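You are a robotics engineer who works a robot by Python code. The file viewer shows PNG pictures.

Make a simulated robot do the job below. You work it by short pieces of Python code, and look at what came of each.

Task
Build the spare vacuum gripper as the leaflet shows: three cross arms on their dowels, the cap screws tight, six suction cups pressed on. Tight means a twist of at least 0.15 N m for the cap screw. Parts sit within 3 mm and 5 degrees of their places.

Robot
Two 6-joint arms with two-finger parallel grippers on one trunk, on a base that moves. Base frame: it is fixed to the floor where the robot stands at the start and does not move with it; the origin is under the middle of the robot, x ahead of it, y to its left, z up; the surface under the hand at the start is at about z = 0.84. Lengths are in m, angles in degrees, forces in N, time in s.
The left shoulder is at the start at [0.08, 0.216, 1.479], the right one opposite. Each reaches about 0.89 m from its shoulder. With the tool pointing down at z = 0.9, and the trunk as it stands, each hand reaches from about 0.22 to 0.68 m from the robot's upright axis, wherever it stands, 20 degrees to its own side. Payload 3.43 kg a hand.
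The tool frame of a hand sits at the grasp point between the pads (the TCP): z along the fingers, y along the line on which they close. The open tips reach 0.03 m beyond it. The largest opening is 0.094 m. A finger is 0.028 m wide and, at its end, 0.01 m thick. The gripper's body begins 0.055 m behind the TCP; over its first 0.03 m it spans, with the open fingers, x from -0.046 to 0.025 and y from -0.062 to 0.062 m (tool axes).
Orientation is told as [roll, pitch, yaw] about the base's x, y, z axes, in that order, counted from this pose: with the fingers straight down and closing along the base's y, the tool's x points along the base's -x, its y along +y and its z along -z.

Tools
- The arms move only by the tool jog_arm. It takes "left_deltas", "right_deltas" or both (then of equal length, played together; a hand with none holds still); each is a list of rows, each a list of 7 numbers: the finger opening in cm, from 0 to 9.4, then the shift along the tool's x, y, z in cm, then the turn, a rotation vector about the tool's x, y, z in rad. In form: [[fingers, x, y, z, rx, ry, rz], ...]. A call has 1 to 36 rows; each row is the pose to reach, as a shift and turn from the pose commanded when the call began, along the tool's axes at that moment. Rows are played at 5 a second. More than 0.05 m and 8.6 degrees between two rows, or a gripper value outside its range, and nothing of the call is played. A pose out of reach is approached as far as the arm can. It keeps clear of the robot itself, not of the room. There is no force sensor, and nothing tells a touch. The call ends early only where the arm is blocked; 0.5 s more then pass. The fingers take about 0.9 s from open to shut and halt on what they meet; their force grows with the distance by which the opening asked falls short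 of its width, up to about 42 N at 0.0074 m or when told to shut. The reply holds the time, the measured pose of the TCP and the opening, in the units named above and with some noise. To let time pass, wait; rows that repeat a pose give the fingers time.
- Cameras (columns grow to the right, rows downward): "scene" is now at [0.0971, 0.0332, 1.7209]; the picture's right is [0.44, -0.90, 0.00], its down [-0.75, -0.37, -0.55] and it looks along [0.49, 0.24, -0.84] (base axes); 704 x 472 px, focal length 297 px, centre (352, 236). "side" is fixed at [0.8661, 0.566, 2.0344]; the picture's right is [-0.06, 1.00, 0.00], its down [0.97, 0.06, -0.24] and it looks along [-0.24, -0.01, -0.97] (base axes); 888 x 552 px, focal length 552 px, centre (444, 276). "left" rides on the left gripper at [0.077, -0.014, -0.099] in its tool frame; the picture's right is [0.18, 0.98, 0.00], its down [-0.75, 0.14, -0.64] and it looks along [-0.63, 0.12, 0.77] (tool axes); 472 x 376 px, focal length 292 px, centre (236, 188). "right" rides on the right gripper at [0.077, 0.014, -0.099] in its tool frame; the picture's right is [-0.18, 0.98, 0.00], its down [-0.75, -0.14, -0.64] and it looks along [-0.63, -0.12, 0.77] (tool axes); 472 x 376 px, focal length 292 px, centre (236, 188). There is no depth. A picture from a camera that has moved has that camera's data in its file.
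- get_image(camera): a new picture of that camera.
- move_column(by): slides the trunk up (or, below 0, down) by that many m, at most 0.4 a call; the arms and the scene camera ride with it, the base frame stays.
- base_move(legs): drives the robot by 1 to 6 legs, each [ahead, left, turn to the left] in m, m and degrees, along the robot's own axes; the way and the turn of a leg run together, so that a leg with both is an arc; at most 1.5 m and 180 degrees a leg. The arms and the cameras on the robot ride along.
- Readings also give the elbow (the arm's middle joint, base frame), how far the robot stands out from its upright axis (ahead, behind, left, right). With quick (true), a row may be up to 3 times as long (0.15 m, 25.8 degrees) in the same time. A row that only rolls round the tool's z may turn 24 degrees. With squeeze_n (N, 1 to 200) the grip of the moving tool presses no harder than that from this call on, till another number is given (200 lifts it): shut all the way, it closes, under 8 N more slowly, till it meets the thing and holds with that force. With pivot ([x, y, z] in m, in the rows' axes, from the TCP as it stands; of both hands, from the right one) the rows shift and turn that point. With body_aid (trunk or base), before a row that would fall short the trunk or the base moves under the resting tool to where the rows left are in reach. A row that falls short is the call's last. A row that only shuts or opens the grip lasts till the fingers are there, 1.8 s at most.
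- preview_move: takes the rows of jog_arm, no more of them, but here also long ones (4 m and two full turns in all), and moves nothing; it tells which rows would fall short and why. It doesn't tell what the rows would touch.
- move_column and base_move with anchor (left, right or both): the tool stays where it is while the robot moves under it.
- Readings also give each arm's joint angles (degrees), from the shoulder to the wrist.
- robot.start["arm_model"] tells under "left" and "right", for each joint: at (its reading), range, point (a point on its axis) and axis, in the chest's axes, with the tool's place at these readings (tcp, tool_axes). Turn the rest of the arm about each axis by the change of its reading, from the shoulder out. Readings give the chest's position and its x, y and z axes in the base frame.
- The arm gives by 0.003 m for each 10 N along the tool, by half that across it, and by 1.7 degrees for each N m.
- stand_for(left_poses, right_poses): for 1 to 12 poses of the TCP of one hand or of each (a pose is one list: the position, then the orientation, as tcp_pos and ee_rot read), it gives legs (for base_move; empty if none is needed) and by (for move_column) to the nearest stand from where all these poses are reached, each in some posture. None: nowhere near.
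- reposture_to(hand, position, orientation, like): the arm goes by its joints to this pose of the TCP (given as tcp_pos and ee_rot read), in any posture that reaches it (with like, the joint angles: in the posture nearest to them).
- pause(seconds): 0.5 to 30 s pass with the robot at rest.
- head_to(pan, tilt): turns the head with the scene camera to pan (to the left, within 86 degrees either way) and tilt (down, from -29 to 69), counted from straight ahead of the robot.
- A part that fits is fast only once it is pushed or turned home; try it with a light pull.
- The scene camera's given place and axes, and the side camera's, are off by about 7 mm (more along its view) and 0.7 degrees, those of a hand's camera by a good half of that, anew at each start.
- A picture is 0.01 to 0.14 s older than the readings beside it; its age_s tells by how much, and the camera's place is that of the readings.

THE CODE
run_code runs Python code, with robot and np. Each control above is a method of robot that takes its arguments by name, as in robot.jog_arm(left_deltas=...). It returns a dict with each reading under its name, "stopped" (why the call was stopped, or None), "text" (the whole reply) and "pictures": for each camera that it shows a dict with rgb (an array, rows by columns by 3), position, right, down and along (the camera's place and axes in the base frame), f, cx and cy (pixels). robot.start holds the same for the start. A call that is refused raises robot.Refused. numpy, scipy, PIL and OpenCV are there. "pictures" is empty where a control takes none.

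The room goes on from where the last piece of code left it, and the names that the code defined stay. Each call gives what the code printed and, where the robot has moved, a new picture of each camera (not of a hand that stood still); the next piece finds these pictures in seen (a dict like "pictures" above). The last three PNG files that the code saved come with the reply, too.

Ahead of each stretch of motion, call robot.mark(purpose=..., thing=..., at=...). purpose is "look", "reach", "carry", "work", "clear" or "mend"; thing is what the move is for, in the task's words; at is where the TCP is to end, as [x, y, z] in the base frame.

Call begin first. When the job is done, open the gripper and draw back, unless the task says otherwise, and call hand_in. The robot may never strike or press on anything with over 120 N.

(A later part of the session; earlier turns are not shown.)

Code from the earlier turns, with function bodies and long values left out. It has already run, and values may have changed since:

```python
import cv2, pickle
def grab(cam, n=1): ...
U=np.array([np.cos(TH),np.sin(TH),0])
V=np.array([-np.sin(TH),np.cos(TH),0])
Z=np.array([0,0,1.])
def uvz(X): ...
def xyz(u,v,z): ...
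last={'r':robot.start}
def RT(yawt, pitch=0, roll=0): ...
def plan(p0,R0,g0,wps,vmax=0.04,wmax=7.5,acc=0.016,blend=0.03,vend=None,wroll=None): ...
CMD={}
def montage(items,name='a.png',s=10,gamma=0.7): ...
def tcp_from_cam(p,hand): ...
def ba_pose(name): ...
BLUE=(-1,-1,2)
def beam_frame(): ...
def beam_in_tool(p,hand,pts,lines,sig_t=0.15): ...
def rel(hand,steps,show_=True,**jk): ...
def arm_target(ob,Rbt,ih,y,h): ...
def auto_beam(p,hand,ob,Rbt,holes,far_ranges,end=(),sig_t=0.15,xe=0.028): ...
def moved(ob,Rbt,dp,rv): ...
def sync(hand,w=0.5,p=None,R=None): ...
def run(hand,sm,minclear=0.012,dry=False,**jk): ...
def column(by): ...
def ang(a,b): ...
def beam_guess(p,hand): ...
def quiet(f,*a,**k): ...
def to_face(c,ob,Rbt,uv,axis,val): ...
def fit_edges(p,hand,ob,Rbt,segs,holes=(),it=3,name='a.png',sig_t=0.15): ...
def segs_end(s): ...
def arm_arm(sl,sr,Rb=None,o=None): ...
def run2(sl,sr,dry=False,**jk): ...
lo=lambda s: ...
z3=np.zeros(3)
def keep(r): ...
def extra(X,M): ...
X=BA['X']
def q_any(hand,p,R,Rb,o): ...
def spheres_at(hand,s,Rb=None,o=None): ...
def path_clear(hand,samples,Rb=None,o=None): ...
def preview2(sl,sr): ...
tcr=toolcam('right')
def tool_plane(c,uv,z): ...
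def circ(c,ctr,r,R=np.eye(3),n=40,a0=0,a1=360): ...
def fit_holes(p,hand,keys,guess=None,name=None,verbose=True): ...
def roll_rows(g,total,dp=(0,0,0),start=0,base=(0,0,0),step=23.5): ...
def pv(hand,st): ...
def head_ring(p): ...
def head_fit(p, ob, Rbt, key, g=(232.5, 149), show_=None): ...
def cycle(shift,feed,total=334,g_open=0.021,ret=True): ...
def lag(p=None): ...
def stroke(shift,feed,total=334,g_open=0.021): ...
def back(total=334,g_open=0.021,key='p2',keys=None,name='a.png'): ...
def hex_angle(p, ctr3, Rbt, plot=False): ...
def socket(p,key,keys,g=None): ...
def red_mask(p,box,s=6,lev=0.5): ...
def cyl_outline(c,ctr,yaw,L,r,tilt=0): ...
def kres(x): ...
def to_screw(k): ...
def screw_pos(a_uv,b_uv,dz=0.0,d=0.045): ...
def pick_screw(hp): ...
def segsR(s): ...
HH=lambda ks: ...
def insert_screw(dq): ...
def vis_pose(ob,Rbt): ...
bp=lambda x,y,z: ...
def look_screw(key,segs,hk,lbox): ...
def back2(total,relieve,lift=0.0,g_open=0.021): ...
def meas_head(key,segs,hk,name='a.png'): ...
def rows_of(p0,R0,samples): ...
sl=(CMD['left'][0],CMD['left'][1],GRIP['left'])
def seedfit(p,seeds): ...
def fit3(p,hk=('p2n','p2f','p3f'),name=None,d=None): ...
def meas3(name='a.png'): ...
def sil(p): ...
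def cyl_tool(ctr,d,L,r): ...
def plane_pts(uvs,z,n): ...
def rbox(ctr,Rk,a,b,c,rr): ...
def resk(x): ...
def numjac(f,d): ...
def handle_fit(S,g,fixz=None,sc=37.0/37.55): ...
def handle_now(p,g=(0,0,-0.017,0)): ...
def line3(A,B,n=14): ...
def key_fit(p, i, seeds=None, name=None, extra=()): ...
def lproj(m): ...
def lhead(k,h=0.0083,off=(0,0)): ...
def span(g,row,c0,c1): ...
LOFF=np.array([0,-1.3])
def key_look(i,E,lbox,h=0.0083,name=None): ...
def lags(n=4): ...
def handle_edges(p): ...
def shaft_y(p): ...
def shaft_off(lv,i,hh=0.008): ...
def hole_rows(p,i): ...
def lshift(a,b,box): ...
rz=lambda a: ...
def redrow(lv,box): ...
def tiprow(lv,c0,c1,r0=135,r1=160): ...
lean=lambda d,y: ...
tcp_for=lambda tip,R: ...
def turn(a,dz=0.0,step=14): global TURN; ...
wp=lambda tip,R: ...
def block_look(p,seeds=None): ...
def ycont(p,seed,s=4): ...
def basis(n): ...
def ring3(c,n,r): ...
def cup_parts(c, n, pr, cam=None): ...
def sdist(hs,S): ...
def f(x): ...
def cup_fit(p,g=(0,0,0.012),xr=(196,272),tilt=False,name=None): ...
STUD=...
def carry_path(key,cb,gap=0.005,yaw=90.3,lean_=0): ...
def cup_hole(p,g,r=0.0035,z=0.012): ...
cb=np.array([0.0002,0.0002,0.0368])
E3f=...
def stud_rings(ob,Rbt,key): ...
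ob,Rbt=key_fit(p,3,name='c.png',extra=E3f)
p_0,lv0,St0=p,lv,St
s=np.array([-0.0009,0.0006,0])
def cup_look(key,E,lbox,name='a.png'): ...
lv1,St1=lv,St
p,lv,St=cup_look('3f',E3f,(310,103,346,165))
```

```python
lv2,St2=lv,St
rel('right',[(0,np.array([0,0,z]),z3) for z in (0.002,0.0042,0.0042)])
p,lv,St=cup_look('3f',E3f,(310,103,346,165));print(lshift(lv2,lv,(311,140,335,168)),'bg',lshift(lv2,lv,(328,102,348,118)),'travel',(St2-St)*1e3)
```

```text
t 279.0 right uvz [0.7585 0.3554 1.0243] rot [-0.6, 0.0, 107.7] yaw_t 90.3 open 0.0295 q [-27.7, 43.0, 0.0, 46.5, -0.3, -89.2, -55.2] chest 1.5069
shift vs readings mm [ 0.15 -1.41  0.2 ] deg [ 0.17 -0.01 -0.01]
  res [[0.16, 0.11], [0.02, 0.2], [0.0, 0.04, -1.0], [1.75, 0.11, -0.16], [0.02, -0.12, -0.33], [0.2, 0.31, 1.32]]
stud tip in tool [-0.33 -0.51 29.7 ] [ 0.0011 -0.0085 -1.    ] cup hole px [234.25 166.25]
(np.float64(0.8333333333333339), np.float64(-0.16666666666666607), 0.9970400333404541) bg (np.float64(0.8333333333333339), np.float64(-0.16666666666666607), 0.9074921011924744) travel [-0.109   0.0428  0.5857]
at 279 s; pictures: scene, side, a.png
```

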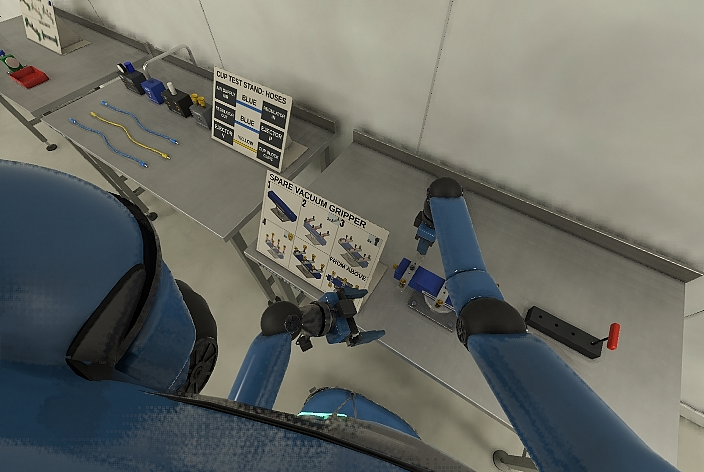

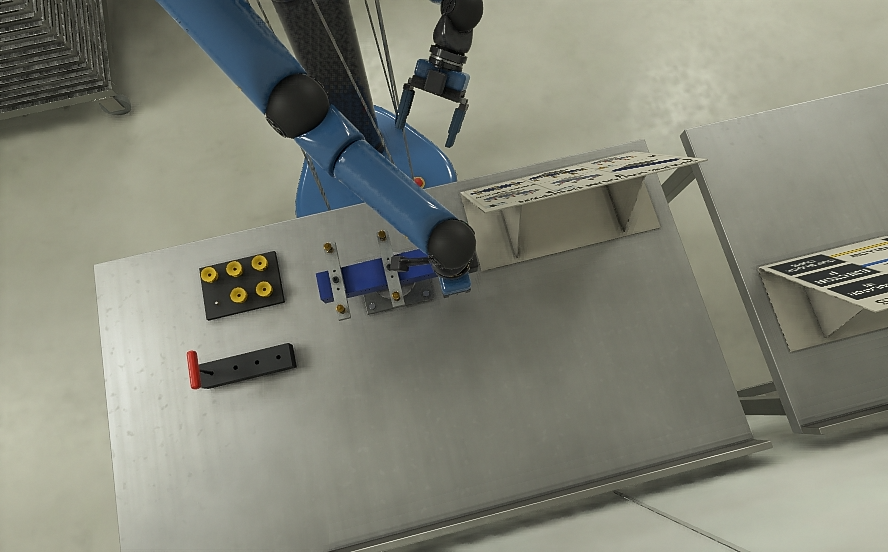

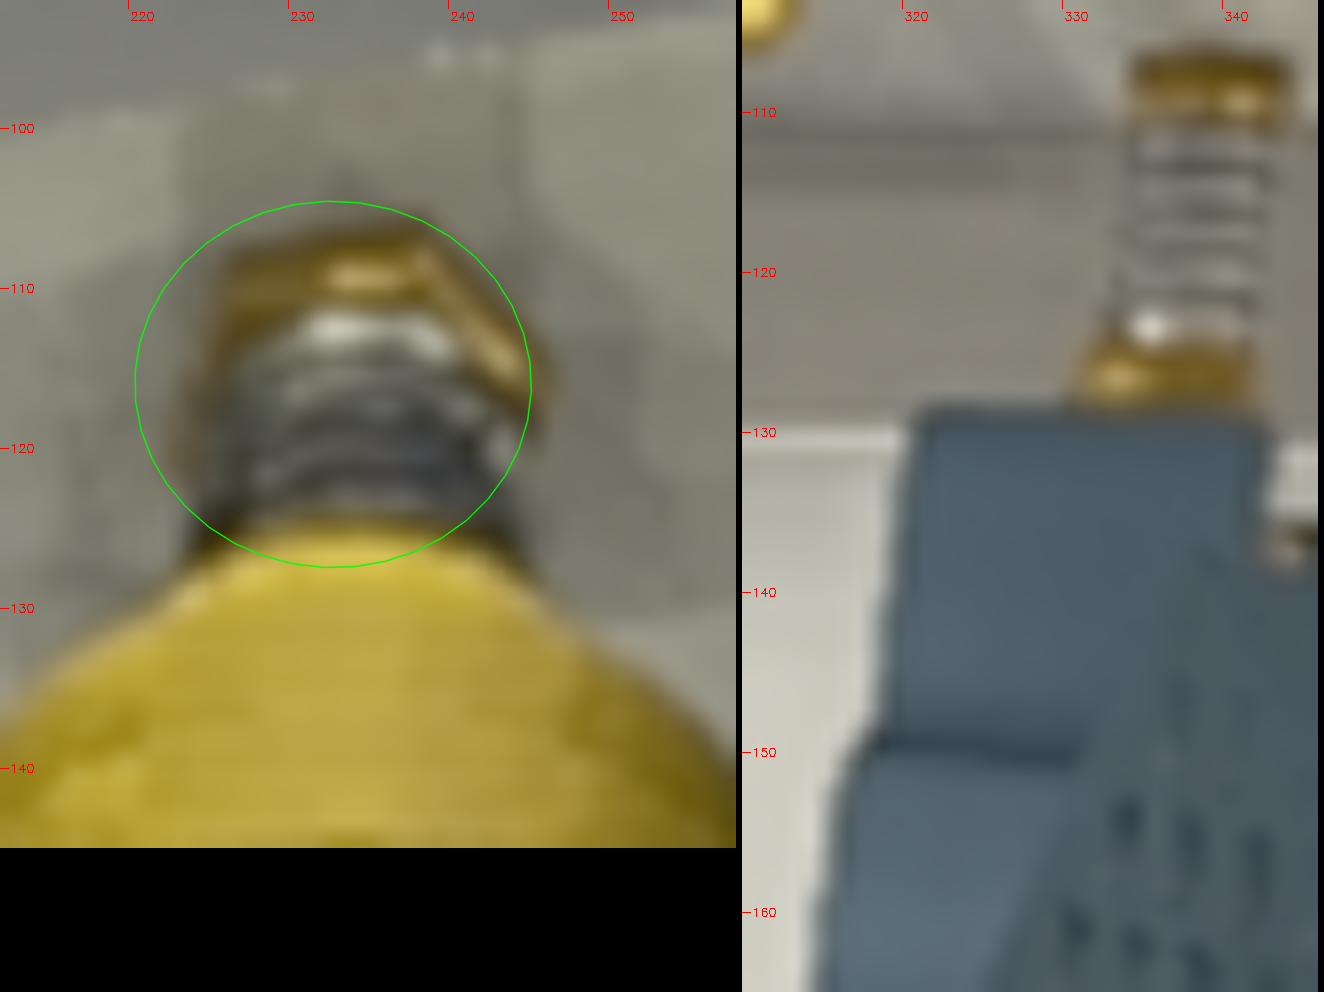

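```python
lv3,St3,p3_=lv,St,p
rel('right',[(0,np.array([0,0,-z]),z3) for z in (0.004,0.008,0.0102,0.0108,0.0108)])
p,lv,St=cup_look('3f',E3f,(310,103,346,165));print(lshift(lv3,lv,(311,140,335,168)),'bg',lshift(lv3,lv,(328,102,348,118)),'travel',(St3-St)*1e3)
def rshift(a,b,box=(295,75,385,110)):
    x0,y0,x1,y1=box;A=a['rgb'].mean(2).astype(np.float32);B=b['rgb'].mean(2).astype(np.float32)
    T=cv2.resize(A[y0:y1,x0:x1],None,fx=8,fy=8,interpolation=cv2.INTER_CUBIC);S=cv2.resize(B[y0-10:y1+10,x0-10:x1+10],None,fx=8,fy=8,interpolation=cv2.INTER_CUBIC)
    m=cv2.matchTemplate(S,T,cv2.TM_CCOEFF_NORMED);i=np.unravel_index(m.argmax(),m.shape);return i[1]/8-10,i[0]/8-10,round(float(m.max()),3)
print('nut shift in right view',rshift(p3_,p,(220,102,250,118)))
```

```text
t 280.1 right uvz [0.7585 0.3554 1.0243] rot [-0.5, 0.1, 107.8] yaw_t 90.4 open 0.0295 q [-27.7, 42.1, 0.0, 48.6, -0.3, -90.4, -55.2] chest 1.5053
shift vs readings mm [ 0.06 -1.16  0.41] deg [ 0.11  0.1  -0.09]
  res [[0.09, 0.09], [-0.02, 0.02], [0.1, 0.01, -1.08], [-1.55, 0.04, -0.08], [0.25, 0.02, -0.09], [-0.0, 0.08, 1.07]]
stud tip in tool [-0.35 -0.54 30.18] [ 0.0018 -0.0082 -1.    ] cup hole px [234.17 166.33]
(np.float64(-1.666666666666667), np.float64(0.5), 0.9945909976959229) bg (np.float64(-1.666666666666667), np.float64(0.3333333333333339), 0.938431441783905) travel [ 0.0237  0.03   -0.476 ]
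nut shift in right view (np.float64(-0.125), np.float64(0.125), 0.965)
at 280 s; pictures: scene, side, a.png
```

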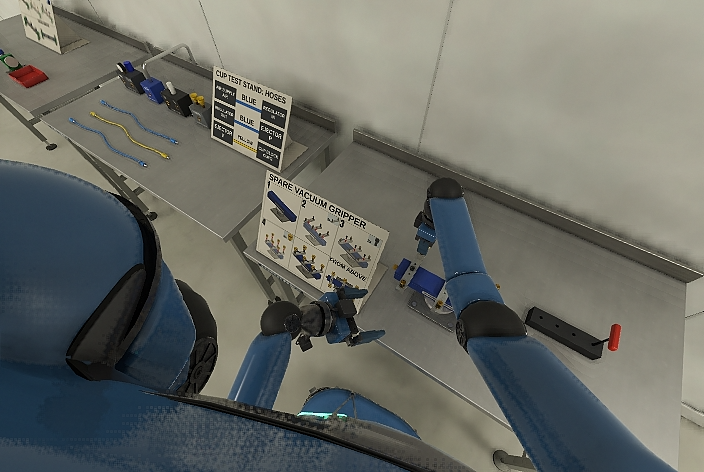

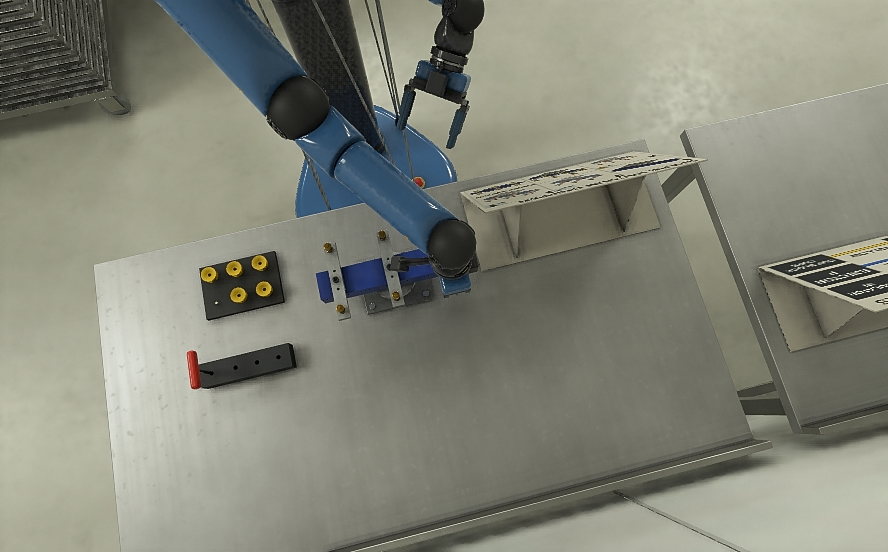

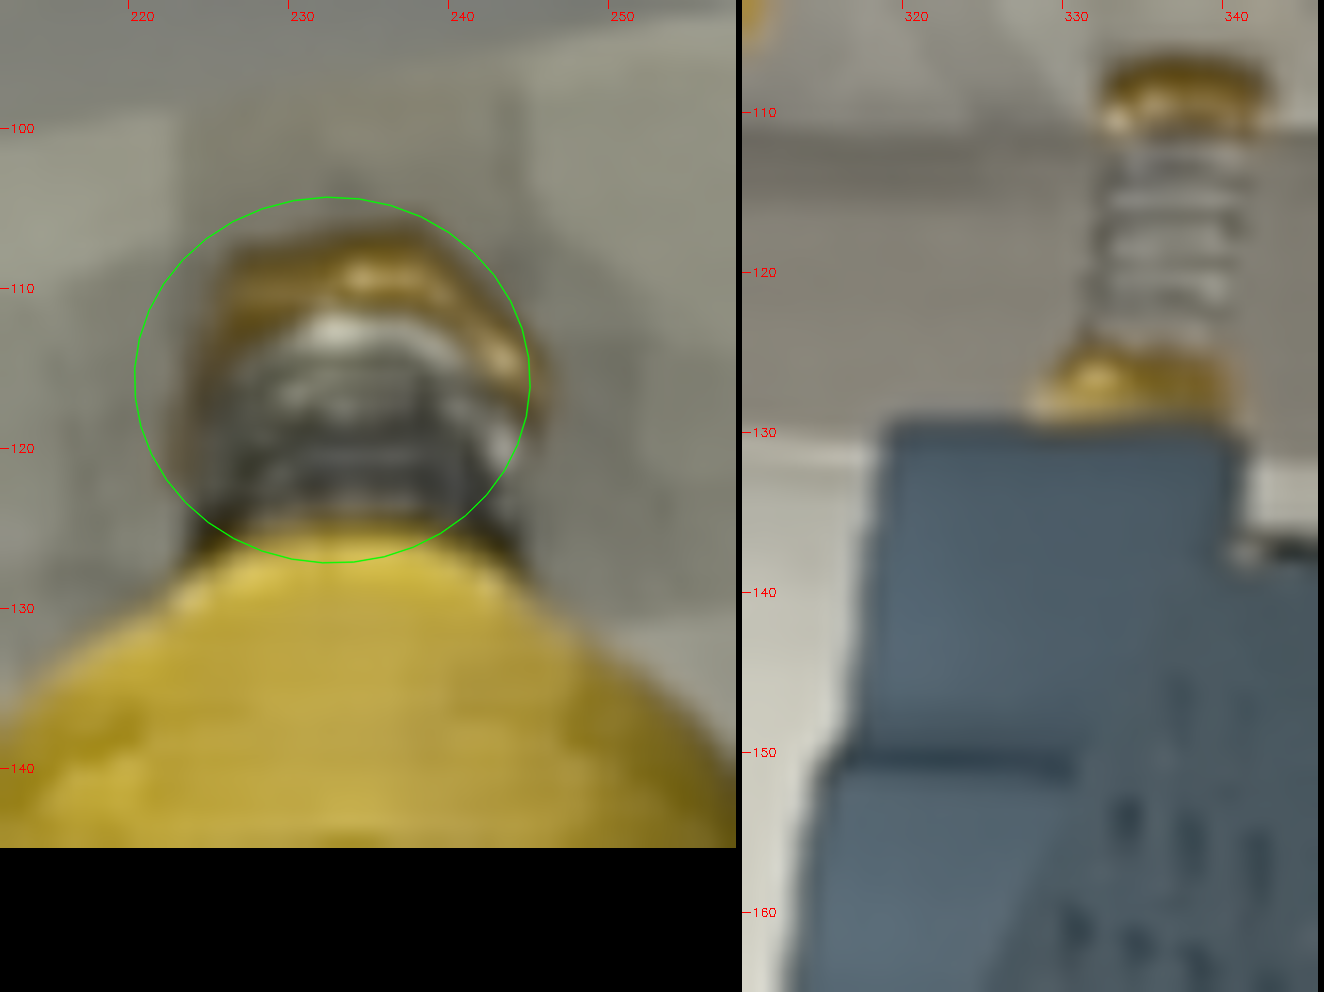

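```python
for k in STUD: STUD[k][0]=np.sign(STUD[k][0])*0.0642
def to_cup(k,zl=1.052,lean_=0):
    p0,Rr=CMD['right'];pu=uvz(p0);C=X[k];g=0.042;R9=RT(90.3)
    w=[(np.r_[p0[:2],zl]-0.004*V,Rr,g),(np.r_[p0[:2],zl]-0.04*V,R9,g)]
    if pu[1]>0.3: w+=[(xyz(0.70,0.22,1.045),R9,g)]
    w+=[(xyz(0.69 if pu[1]>0.2 else 0.72,0.075 if pu[1]>0.2 else 0.055,1.035),R9,g),(np.r_[C[:2],0.955]+0.006*V,R9,g),(np.r_[C[:2],0.93],R9,g),(np.r_[C[:2],0.8887],R9,0.041)]
    sm=plan(p0,Rr,g,w,blend=0.014,vmax=0.046,wmax=8,acc=0.014,vend=0.004);return sm+[sm[-1]]
def release(): rel('right',[(0.042,z3,z3)],show_=False)
robot.mark(purpose='clear',thing='first suction cup',at=list(bp(*STUD['3f'])+0.058*Z))
release()
sm=to_cup('c_n1');print([(np.round(uvz(a[0]),3).tolist()) for a in sm])
robot.mark(purpose='reach',thing='second suction cup',at=list(np.r_[X['c_n1'][:2],0.8887]))
run('right',sm)
p=grab('right',8);lv=grab('left',10);c,n=cup_fit(p,name='a.png')
montage([(lv,(290,65,365,175))],'b.png',s=9,gamma=0.7)
```

```text
[[0.758, 0.355, 1.035], [0.758, 0.345, 1.051], [0.754, 0.311, 1.051], [0.731, 0.272, 1.049], [0.708, 0.234, 1.046], [0.698, 0.192, 1.043], [0.695, 0.147, 1.04], [0.692, 0.103, 1.037], [0.684, 0.06, 1.029], [0.666, 0.022, 1.015], [0.649, -0.017, 1.0], [0.632, -0.055, 0.985], [0.615, -0.094, 0.971], [0.599, -0.129, 0.956], [0.597, -0.14, 0.929], [0.597, -0.141, 0.906], [0.597, -0.141, 0.893], [0.597, -0.141, 0.889], [0.597, -0.141, 0.889]]
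{'n': 19, 'clear': 0.045, 'row': 0, 'sph': 36, 'elbow': (50, 103), 'q6min': -111.1, 'q7': (-116, -55)}
t 285.1 right uvz [ 0.5936 -0.1406  0.8882] rot [-0.1, 0.0, 107.8] yaw_t 90.4 open 0.0414 q [33.8, 0.3, 0.0, 87.4, 0.0, -87.5, -116.7] chest 1.5066
cup hole [-0.37 -2.88 12.81] tilt deg [0. 0.] rms 0.21 hole miss [-0.01 -0.1 ]
at 285 s; pictures: scene, right, side, a.png, b.png
```

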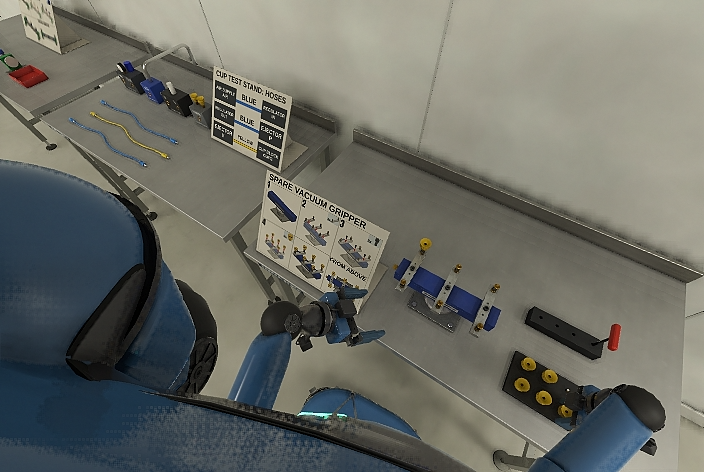

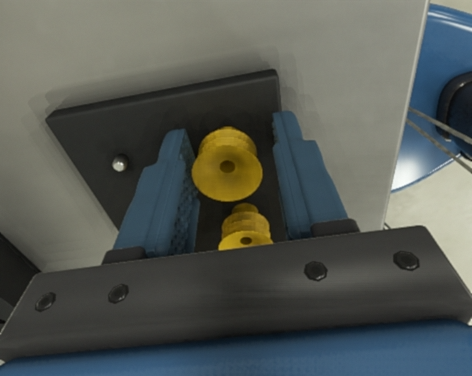

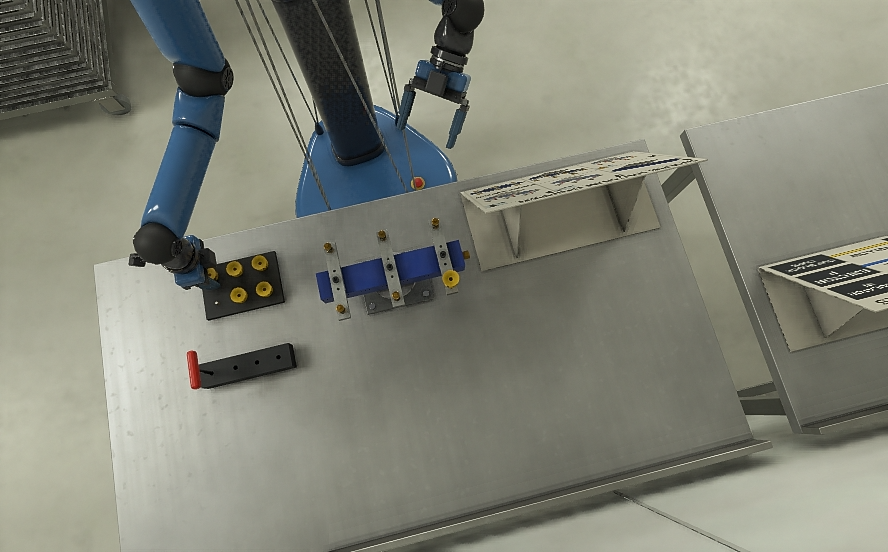

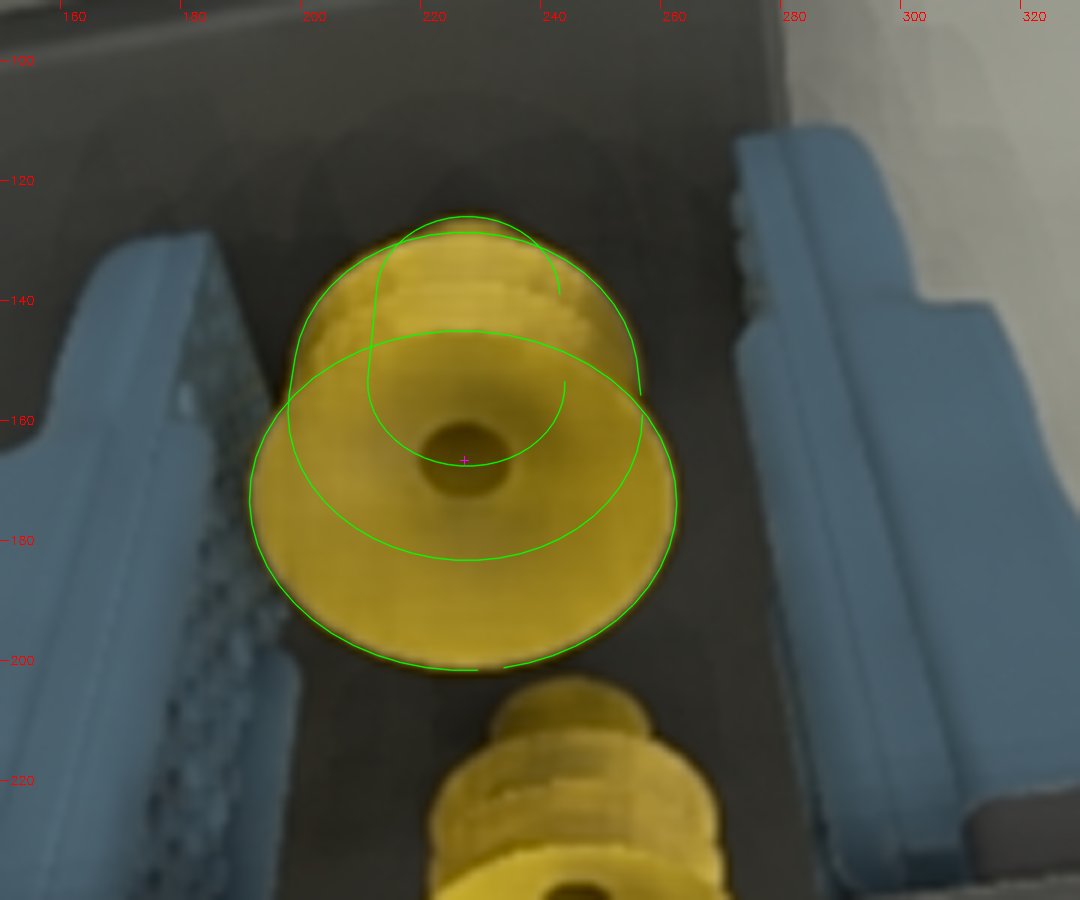

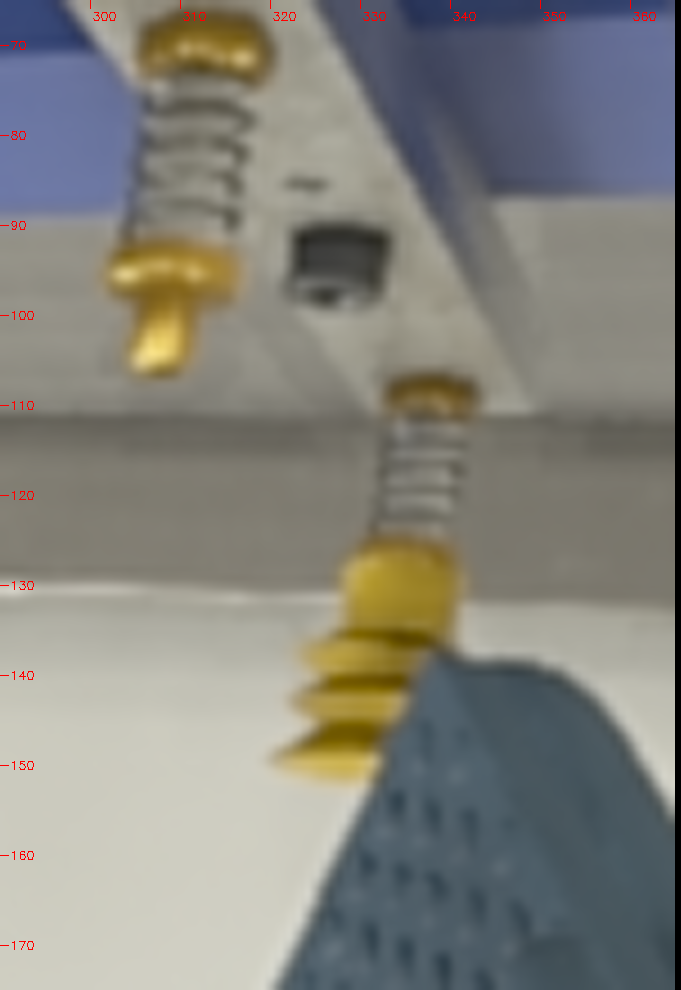

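```python
def grip_cup(c):
    dq=np.array([c[0]*0.7,(c[1]-0.0002)*0.75,0])
    rel('right',([(0.041,dq,z3)] if np.linalg.norm(dq)>0.0004 else [])+[(0,dq if np.linalg.norm(dq)>0.0004 else z3,z3)])
    p=grab('right',8);hb=cup_hole(p,np.array([234.,166]));c1=tool_plane(tcr,hb,c[2]);print('hole px',hb,'in tool',c1*1e3)
    cup_fit(p,xr=(204,258),tilt=True)
    sync('right',0.3,*tcp_from_cam(p,'right'))
    assert 0.027<last['r']['right_opening']<0.033
    return c1+[0,0,0.0244]
cb=grip_cup(c)
sm=carry_path('3n',cb,gap=0.0045)
print([(np.round(uvz(a[0]+a[1]@cb),3).tolist()) for a in sm],min(arm_arm(sl,a) for a in sm[8:]));run('right',sm,dry=True)
```

```text
t 286.0 right uvz [ 0.5954 -0.1411  0.8886] rot [-0.2, 0.0, 107.8] yaw_t 90.4 open 0.0296 q [33.6, 0.6, 0.0, 86.9, 0.0, -87.4, -116.5] chest 1.5066
hole px [233.75 165.67] in tool [-0.4014  0.138  12.8069]
cup hole [ 0.54  0.37 11.8 ] tilt deg [0.8 2. ] rms 0.19 hole miss [ 0.14 -0.38]
meas-cmd mm [-3.5 -0.1 -0.1] deg [ 0.02 -0.13  0.15]
[[0.598, -0.14, 0.86], [0.598, -0.14, 0.882], [0.606, -0.126, 0.906], [0.625, -0.092, 0.925], [0.643, -0.057, 0.945], [0.662, -0.023, 0.964], [0.681, 0.012, 0.983], [0.698, 0.047, 1.001], [0.7, 0.09, 1.004], [0.699, 0.134, 1.005], [0.686, 0.175, 1.006], [0.672, 0.217, 1.006], [0.658, 0.258, 1.006], [0.645, 0.295, 1.006], [0.636, 0.323, 1.006], [0.63, 0.342, 1.003], [0.629, 0.352, 1.0], [0.629, 0.355, 0.998], [0.629, 0.355, 0.998]] 0.06575985632211273
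{'n': 19, 'clear': 0.031, 'row': 17, 'sph': 32, 'elbow': (84, 101), 'q6min': -111.5, 'q7': (-116, -47)}
every row is in reach
at 286 s; pictures: scene, right, side
```

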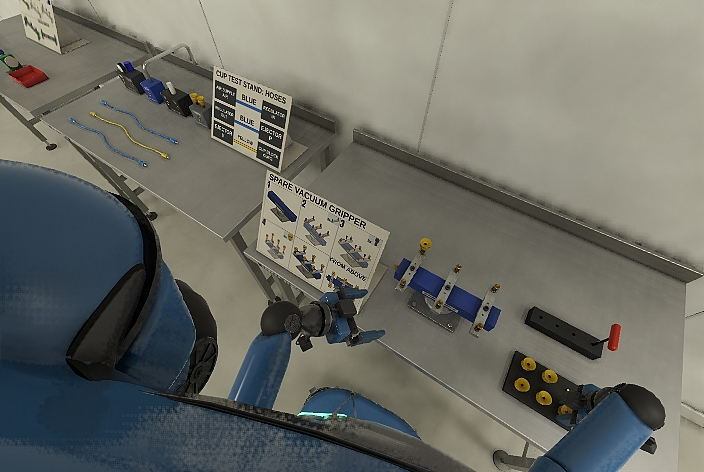

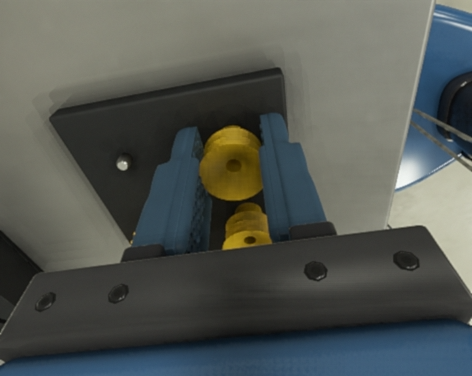

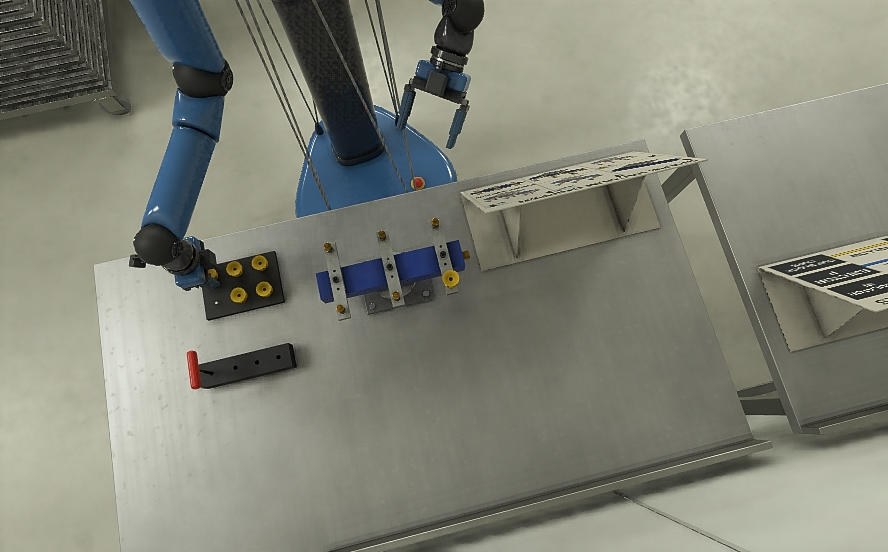

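```python
robot.mark(purpose='carry',thing='second suction cup',at=list(bp(*STUD['3n'])+0.029*Z))
run('right',sm)
p=grab('right',10);lv=grab('left',10)
E3n=[((0.028,0.088,0),(0.028,0.06,0),BLUE,0.15),((0.026,0.15,0),(0.002,0.15,0),BLUE,0.15),((0.028,0.147,0),(0.028,0.136,0),BLUE,0.25),((-0.028,0.085,-0.04),(-0.028,0.055,-0.04),BLUE,0.4)]
ob,Rbt=key_fit(p,3,name='c.png',extra=E3n);St=ob+Rbt@STUD['3n'];print('stud tip in tool',St*1e3,Rbt[:,2],cup_hole(p,np.array([234.,166])))
montage([(p,(212,92,258,145),stud_rings(ob,Rbt,'3n')[:1]+[circ(tcr,cb,0.0082)]),(lv,(285,85,330,138),[lproj(STUD['3n'])+LOFF])],'a.png',s=16,gamma=0.7)
```

```text
{'n': 19, 'clear': 0.031, 'row': 17, 'sph': 32, 'elbow': (84, 101), 'q6min': -111.5, 'q7': (-116, -47)}
t 289.9 right uvz [0.6306 0.3528 1.0363] rot [-0.1, 0.0, 107.8] yaw_t 90.4 open 0.0294 q [-36.1, 22.7, 0.0, 83.9, -0.2, -106.5, -46.9] chest 1.5066
shift vs readings mm [-0.09 -1.16  0.66] deg [0.1  0.29 0.03]
  res [[0.33, -0.04], [0.44, -0.12], [0.22, 0.09, 0.09], [0.15, 0.07, -0.23], [0.26, 0.33, 0.42], [0.34, 0.28, -1.6]]
stud tip in tool [-1.5532  0.6542 42.9699] [ 0.0028 -0.0078 -1.    ] [233.75 165.75]
at 290 s; pictures: scene, right, side, c.png, a.png
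```

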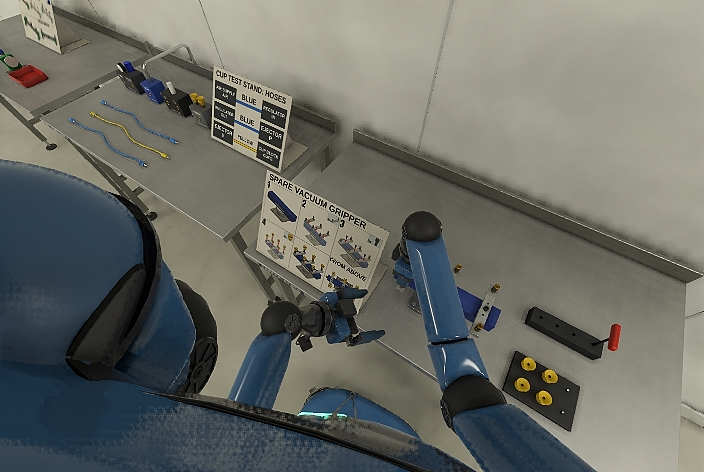

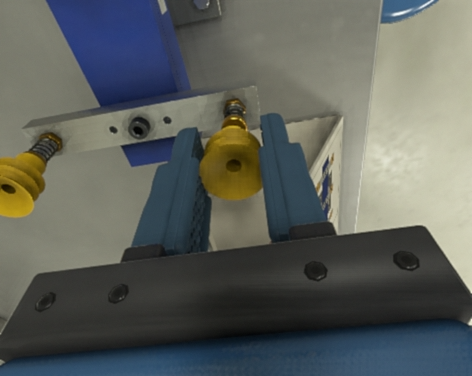

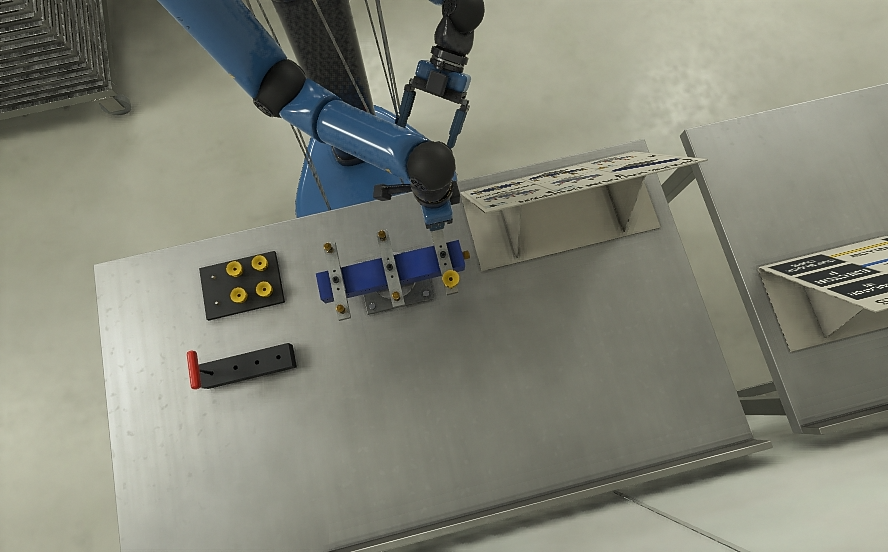

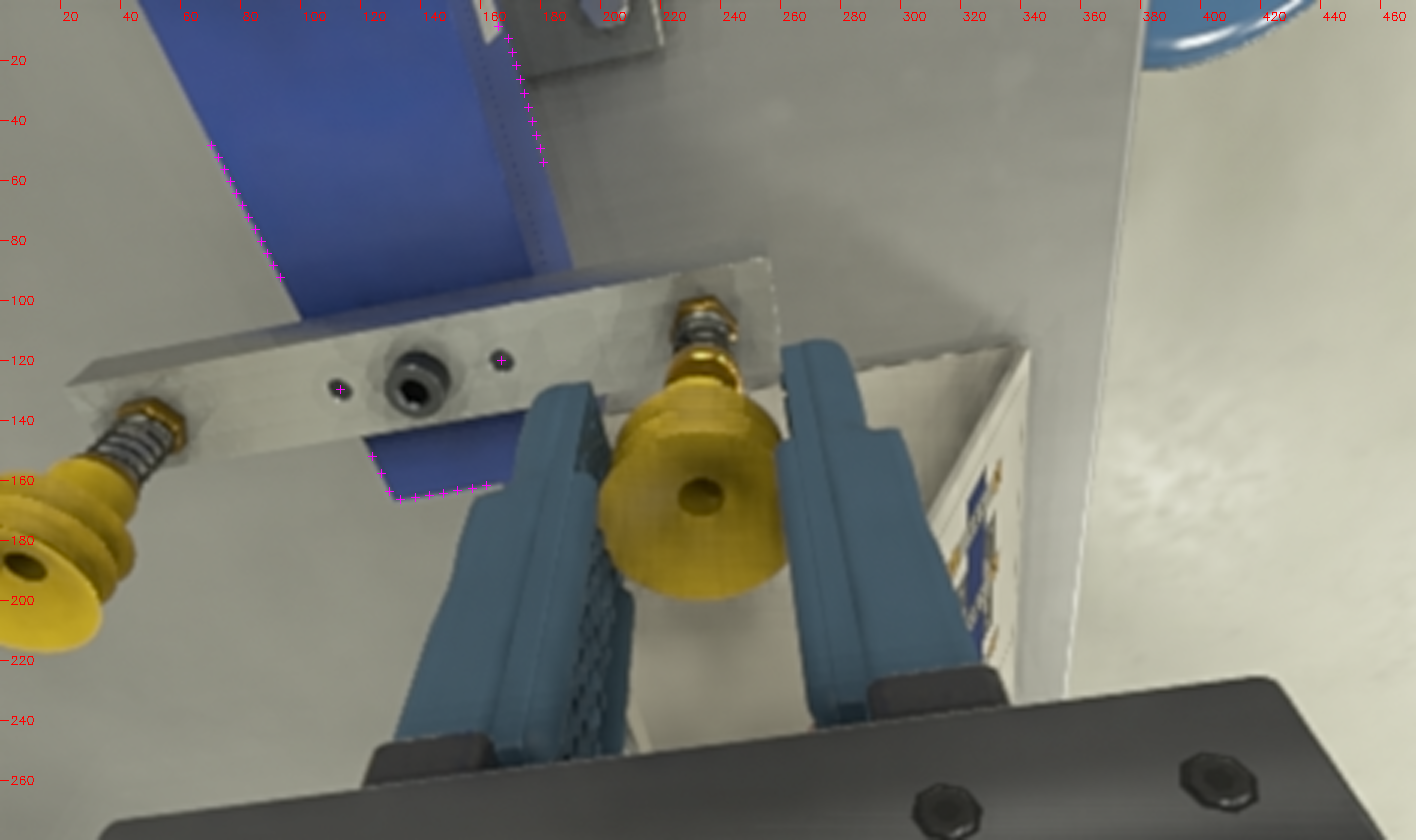

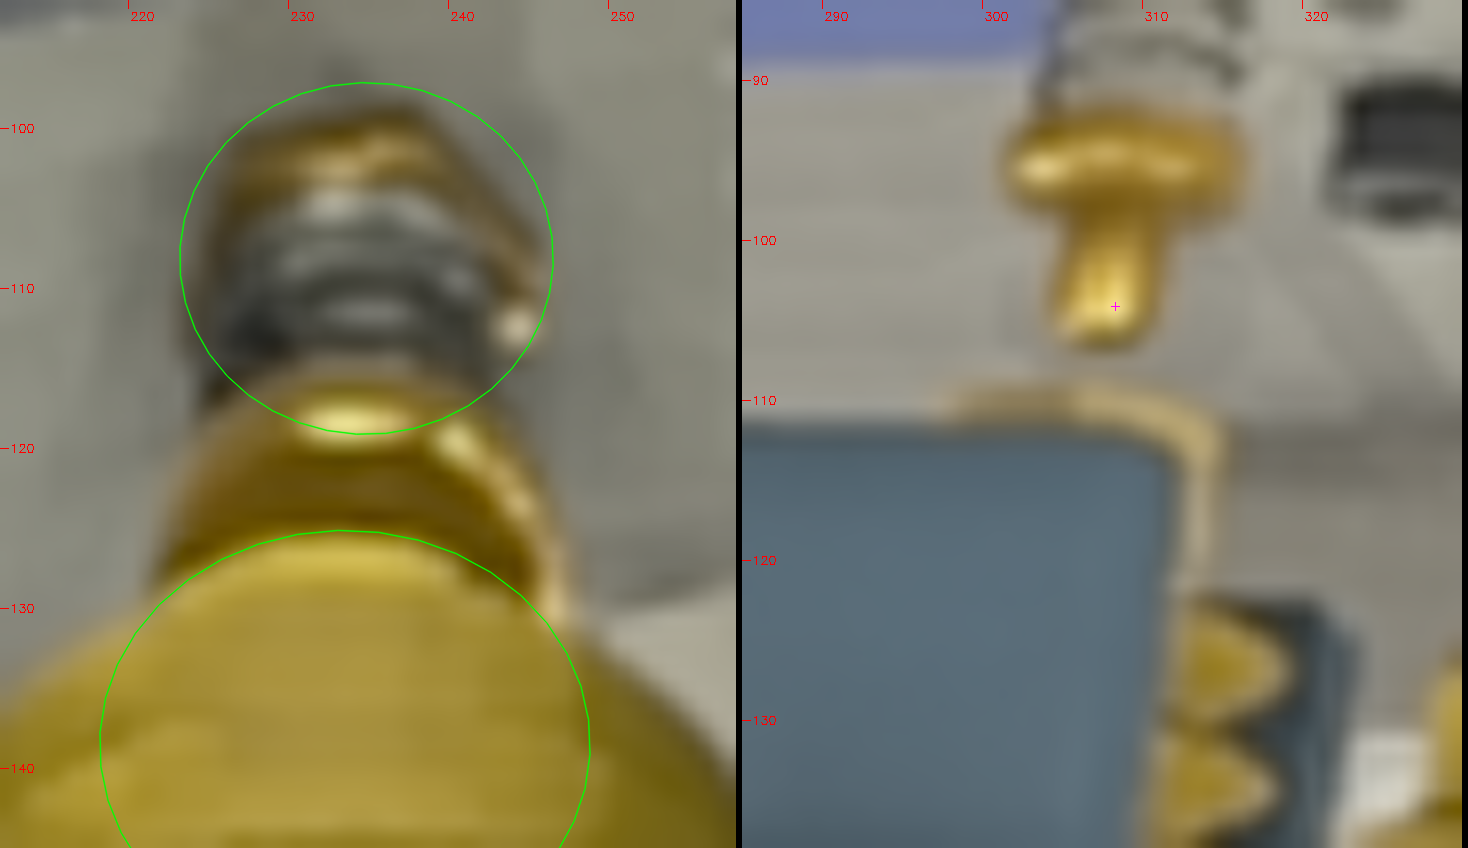

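```python
def stud_now(key,E):
    p=grab('right',8);ob,Rbt=quiet(key_fit,p,int(key[0]),None,None,E);St=ob+Rbt@STUD[key];hb=cup_hole(p,np.array([234.,166]))
    print('stud tip in tool',np.round(St*1e3,2),'cup hole px',np.round(hb,2));return p,St,hb
def seat_cup(key,E,St0,hb0,s,name,lbox):
    s=np.array([s[0],s[1],0]);D=St0[2]-cb[2]+0.003
    rel('right',[(0,s+[0,0,D*f],z3) for f in (0.14,0.4,0.72,1,1)],show_=False)
    p1,St1,hb1=stud_now(key,E);tr=St0[2]-St1[2];print('dip: commanded %.1f went %.1f'%(D*1e3,tr*1e3))
    if tr<D-0.0014 or np.linalg.norm(hb1-hb0)>0.8:
        print('NOT FREE');lv=grab('left',8);montage([(p1,(212,92,258,145)),(lv,lbox)],'a.png',s=14);return False
    robot.mark(purpose='work',thing=name,at=list(bp(*STUD[key])+0.029*Z))
    rest=St1[2]-(cb[2]-0.007);P=rest+0.0075
    rel('right',[(0,np.array([0,0,P*f]),z3) for f in (0.2,0.5,0.8,1,1)],show_=False)
    p2,St2,hb2=stud_now(key,E);tr=St1[2]-St2[2];print('press: commanded %.1f went %.1f, depth %.1f'%(P*1e3,tr*1e3,(cb[2]-St2[2])*1e3))
    if abs(tr-rest)>0.0013 or np.linalg.norm(hb2-hb0)>0.8:
        print('ODD');lv=grab('left',8);montage([(p2,(212,92,258,145)),(lv,lbox)],'a.png',s=14);return False
    B=P-tr+0.002
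    rel('right',[(0,np.array([0,0,-B*f]),z3) for f in (0.4,0.8,1,1)])
    p3,St3,hb3=stud_now(key,E);lv=grab('left',8);print('pull: hand rose %.1f mm'%((St3[2]-St2[2])*1e3),'nut shift px',rshift(p2,p3,(220,102,250,118)))
    montage([(p3,(212,92,258,145)),(lv,lbox)],'a.png',s=14);return True
ok=seat_cup('3n',E3n,St,cup_hole(p,np.array([234.,166])),(-0.00055,0.0003),'second suction cup',(285,85,330,138))
```

```text
stud tip in tool [-0.59  0.49 33.3 ] cup hole px [233.75 165.75]
dip: commanded 8.8 went 9.7
stud tip in tool [-0.42  0.01 29.92] cup hole px [233.75 165.75]
press: commanded 10.6 went 3.4, depth 7.3
t 293.1 right uvz [0.6298 0.3531 1.0231] rot [0.2, 0.1, 107.8] yaw_t 90.4 open 0.0294 q [-36.1, 22.7, 0.0, 81.6, 0.2, -104.5, -46.8] chest 1.5059
stud tip in tool [-0.52  0.03 30.15] cup hole px [233.75 165.75]
pull: hand rose 0.2 mm nut shift px (np.float64(-0.125), np.float64(0.125), 0.969)
at 293 s; pictures: scene, right, side, a.png
```

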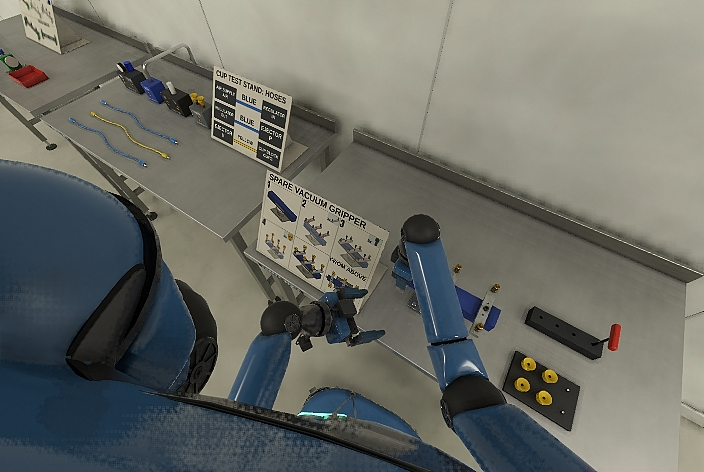

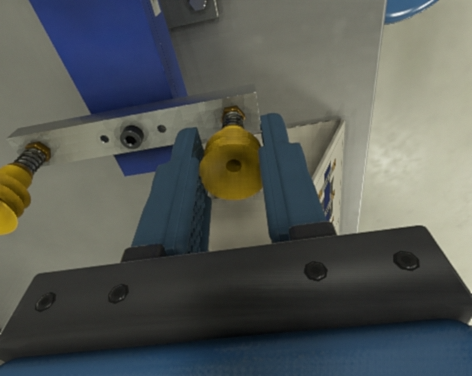

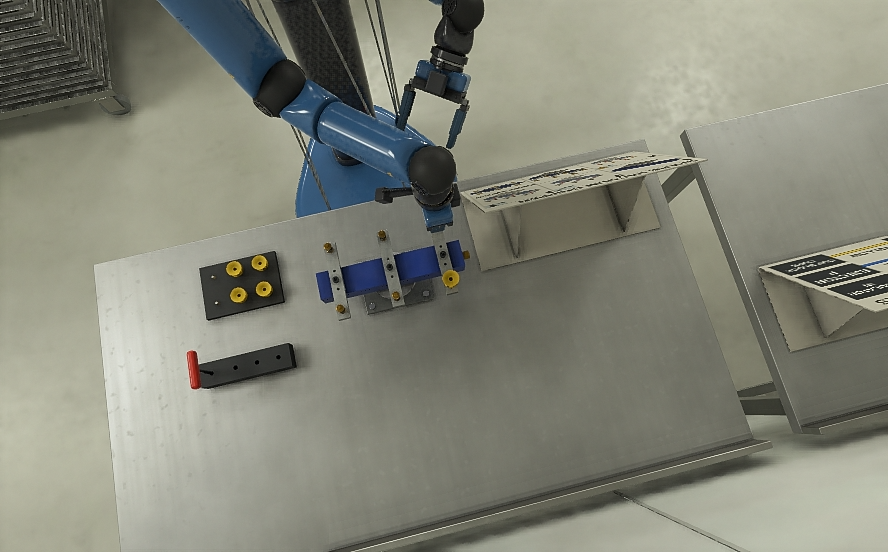

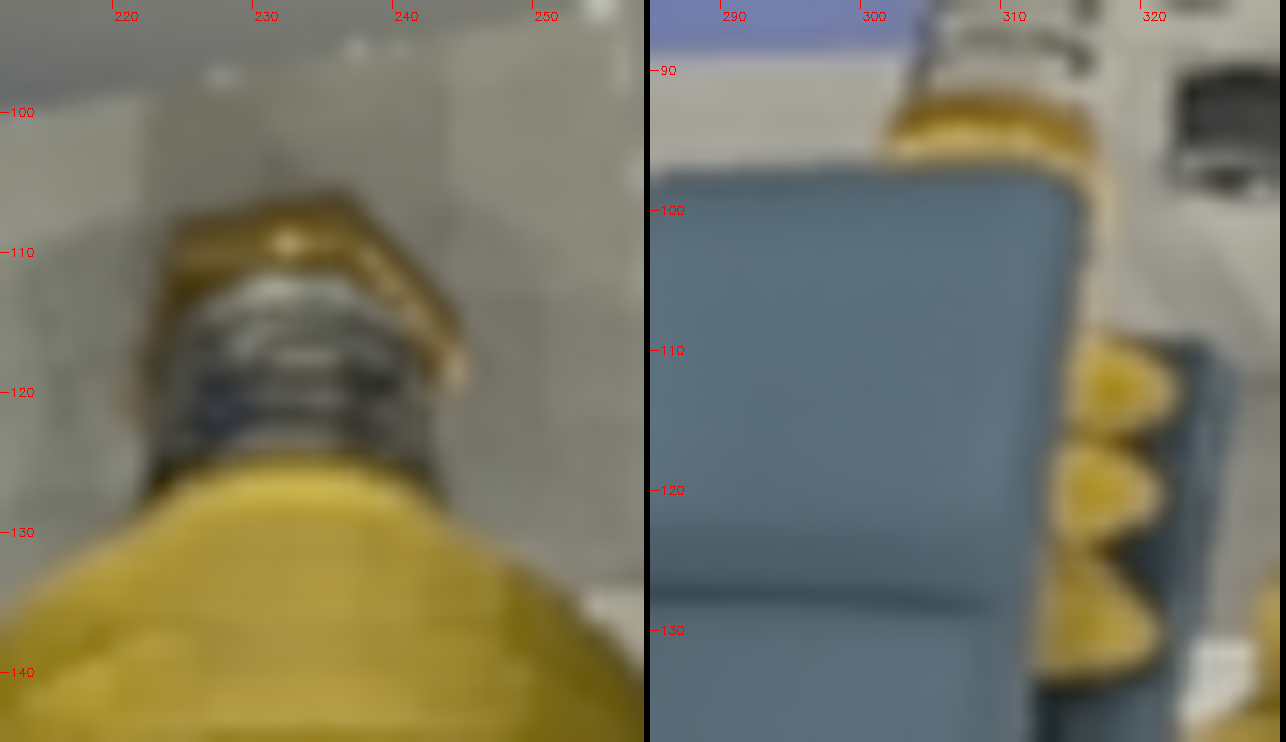

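```python
def fetch(k,prev,name,nprev,zl=1.052,bias=(0.001,0)):
    robot.mark(purpose='clear',thing=nprev,at=list(bp(*STUD[prev])+0.058*Z))
    release();sync('right',0.4)
    keepX=X[k].copy();X[k]=keepX+bias[0]*U+bias[1]*V;sm=to_cup(k,zl);X[k]=keepX
    print([(np.round(uvz(a[0]),3).tolist()) for a in sm])
    robot.mark(purpose='reach',thing=name,at=list(np.r_[X[k][:2],0.8887]))
    run('right',sm)
    p=grab('right',8);c,n=cup_fit(p,name='a.png');return p,c
p,c=fetch('c_f2','3n','third suction cup','second suction cup')
lv=grab('left',10);montage([(lv,(280,65,365,175))],'b.png',s=9,gamma=0.7)
```

```text
meas-cmd mm [ 2.9 -1.2 -1. ] deg [0.19 0.06 0.1 ]
[[0.63, 0.353, 1.034], [0.63, 0.344, 1.05], [0.634, 0.312, 1.052], [0.658, 0.276, 1.049], [0.684, 0.241, 1.047], [0.699, 0.203, 1.044], [0.696, 0.16, 1.041], [0.693, 0.117, 1.038], [0.689, 0.074, 1.033], [0.682, 0.035, 1.015], [0.674, -0.003, 0.995], [0.666, -0.041, 0.975], [0.658, -0.075, 0.956], [0.657, -0.085, 0.928], [0.657, -0.086, 0.906], [0.657, -0.086, 0.892], [0.657, -0.086, 0.889], [0.657, -0.086, 0.889]]
{'n': 18, 'clear': 0.031, 'row': 0, 'sph': 32, 'elbow': (79, 99), 'q6min': -111.1, 'q7': (-105, -47)}
t 297.6 right uvz [ 0.6566 -0.087   0.8894] rot [0.0, 0.1, 107.3] yaw_t 89.9 open 0.0414 q [22.6, 7.0, 0.0, 79.6, 0.0, -86.6, -105.2] chest 1.5061
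cup hole [-2.4   0.59 14.34] tilt deg [0. 0.] rms 0.24 hole miss [-0.04 -0.22]
at 298 s; pictures: scene, right, side, a.png, b.png
```

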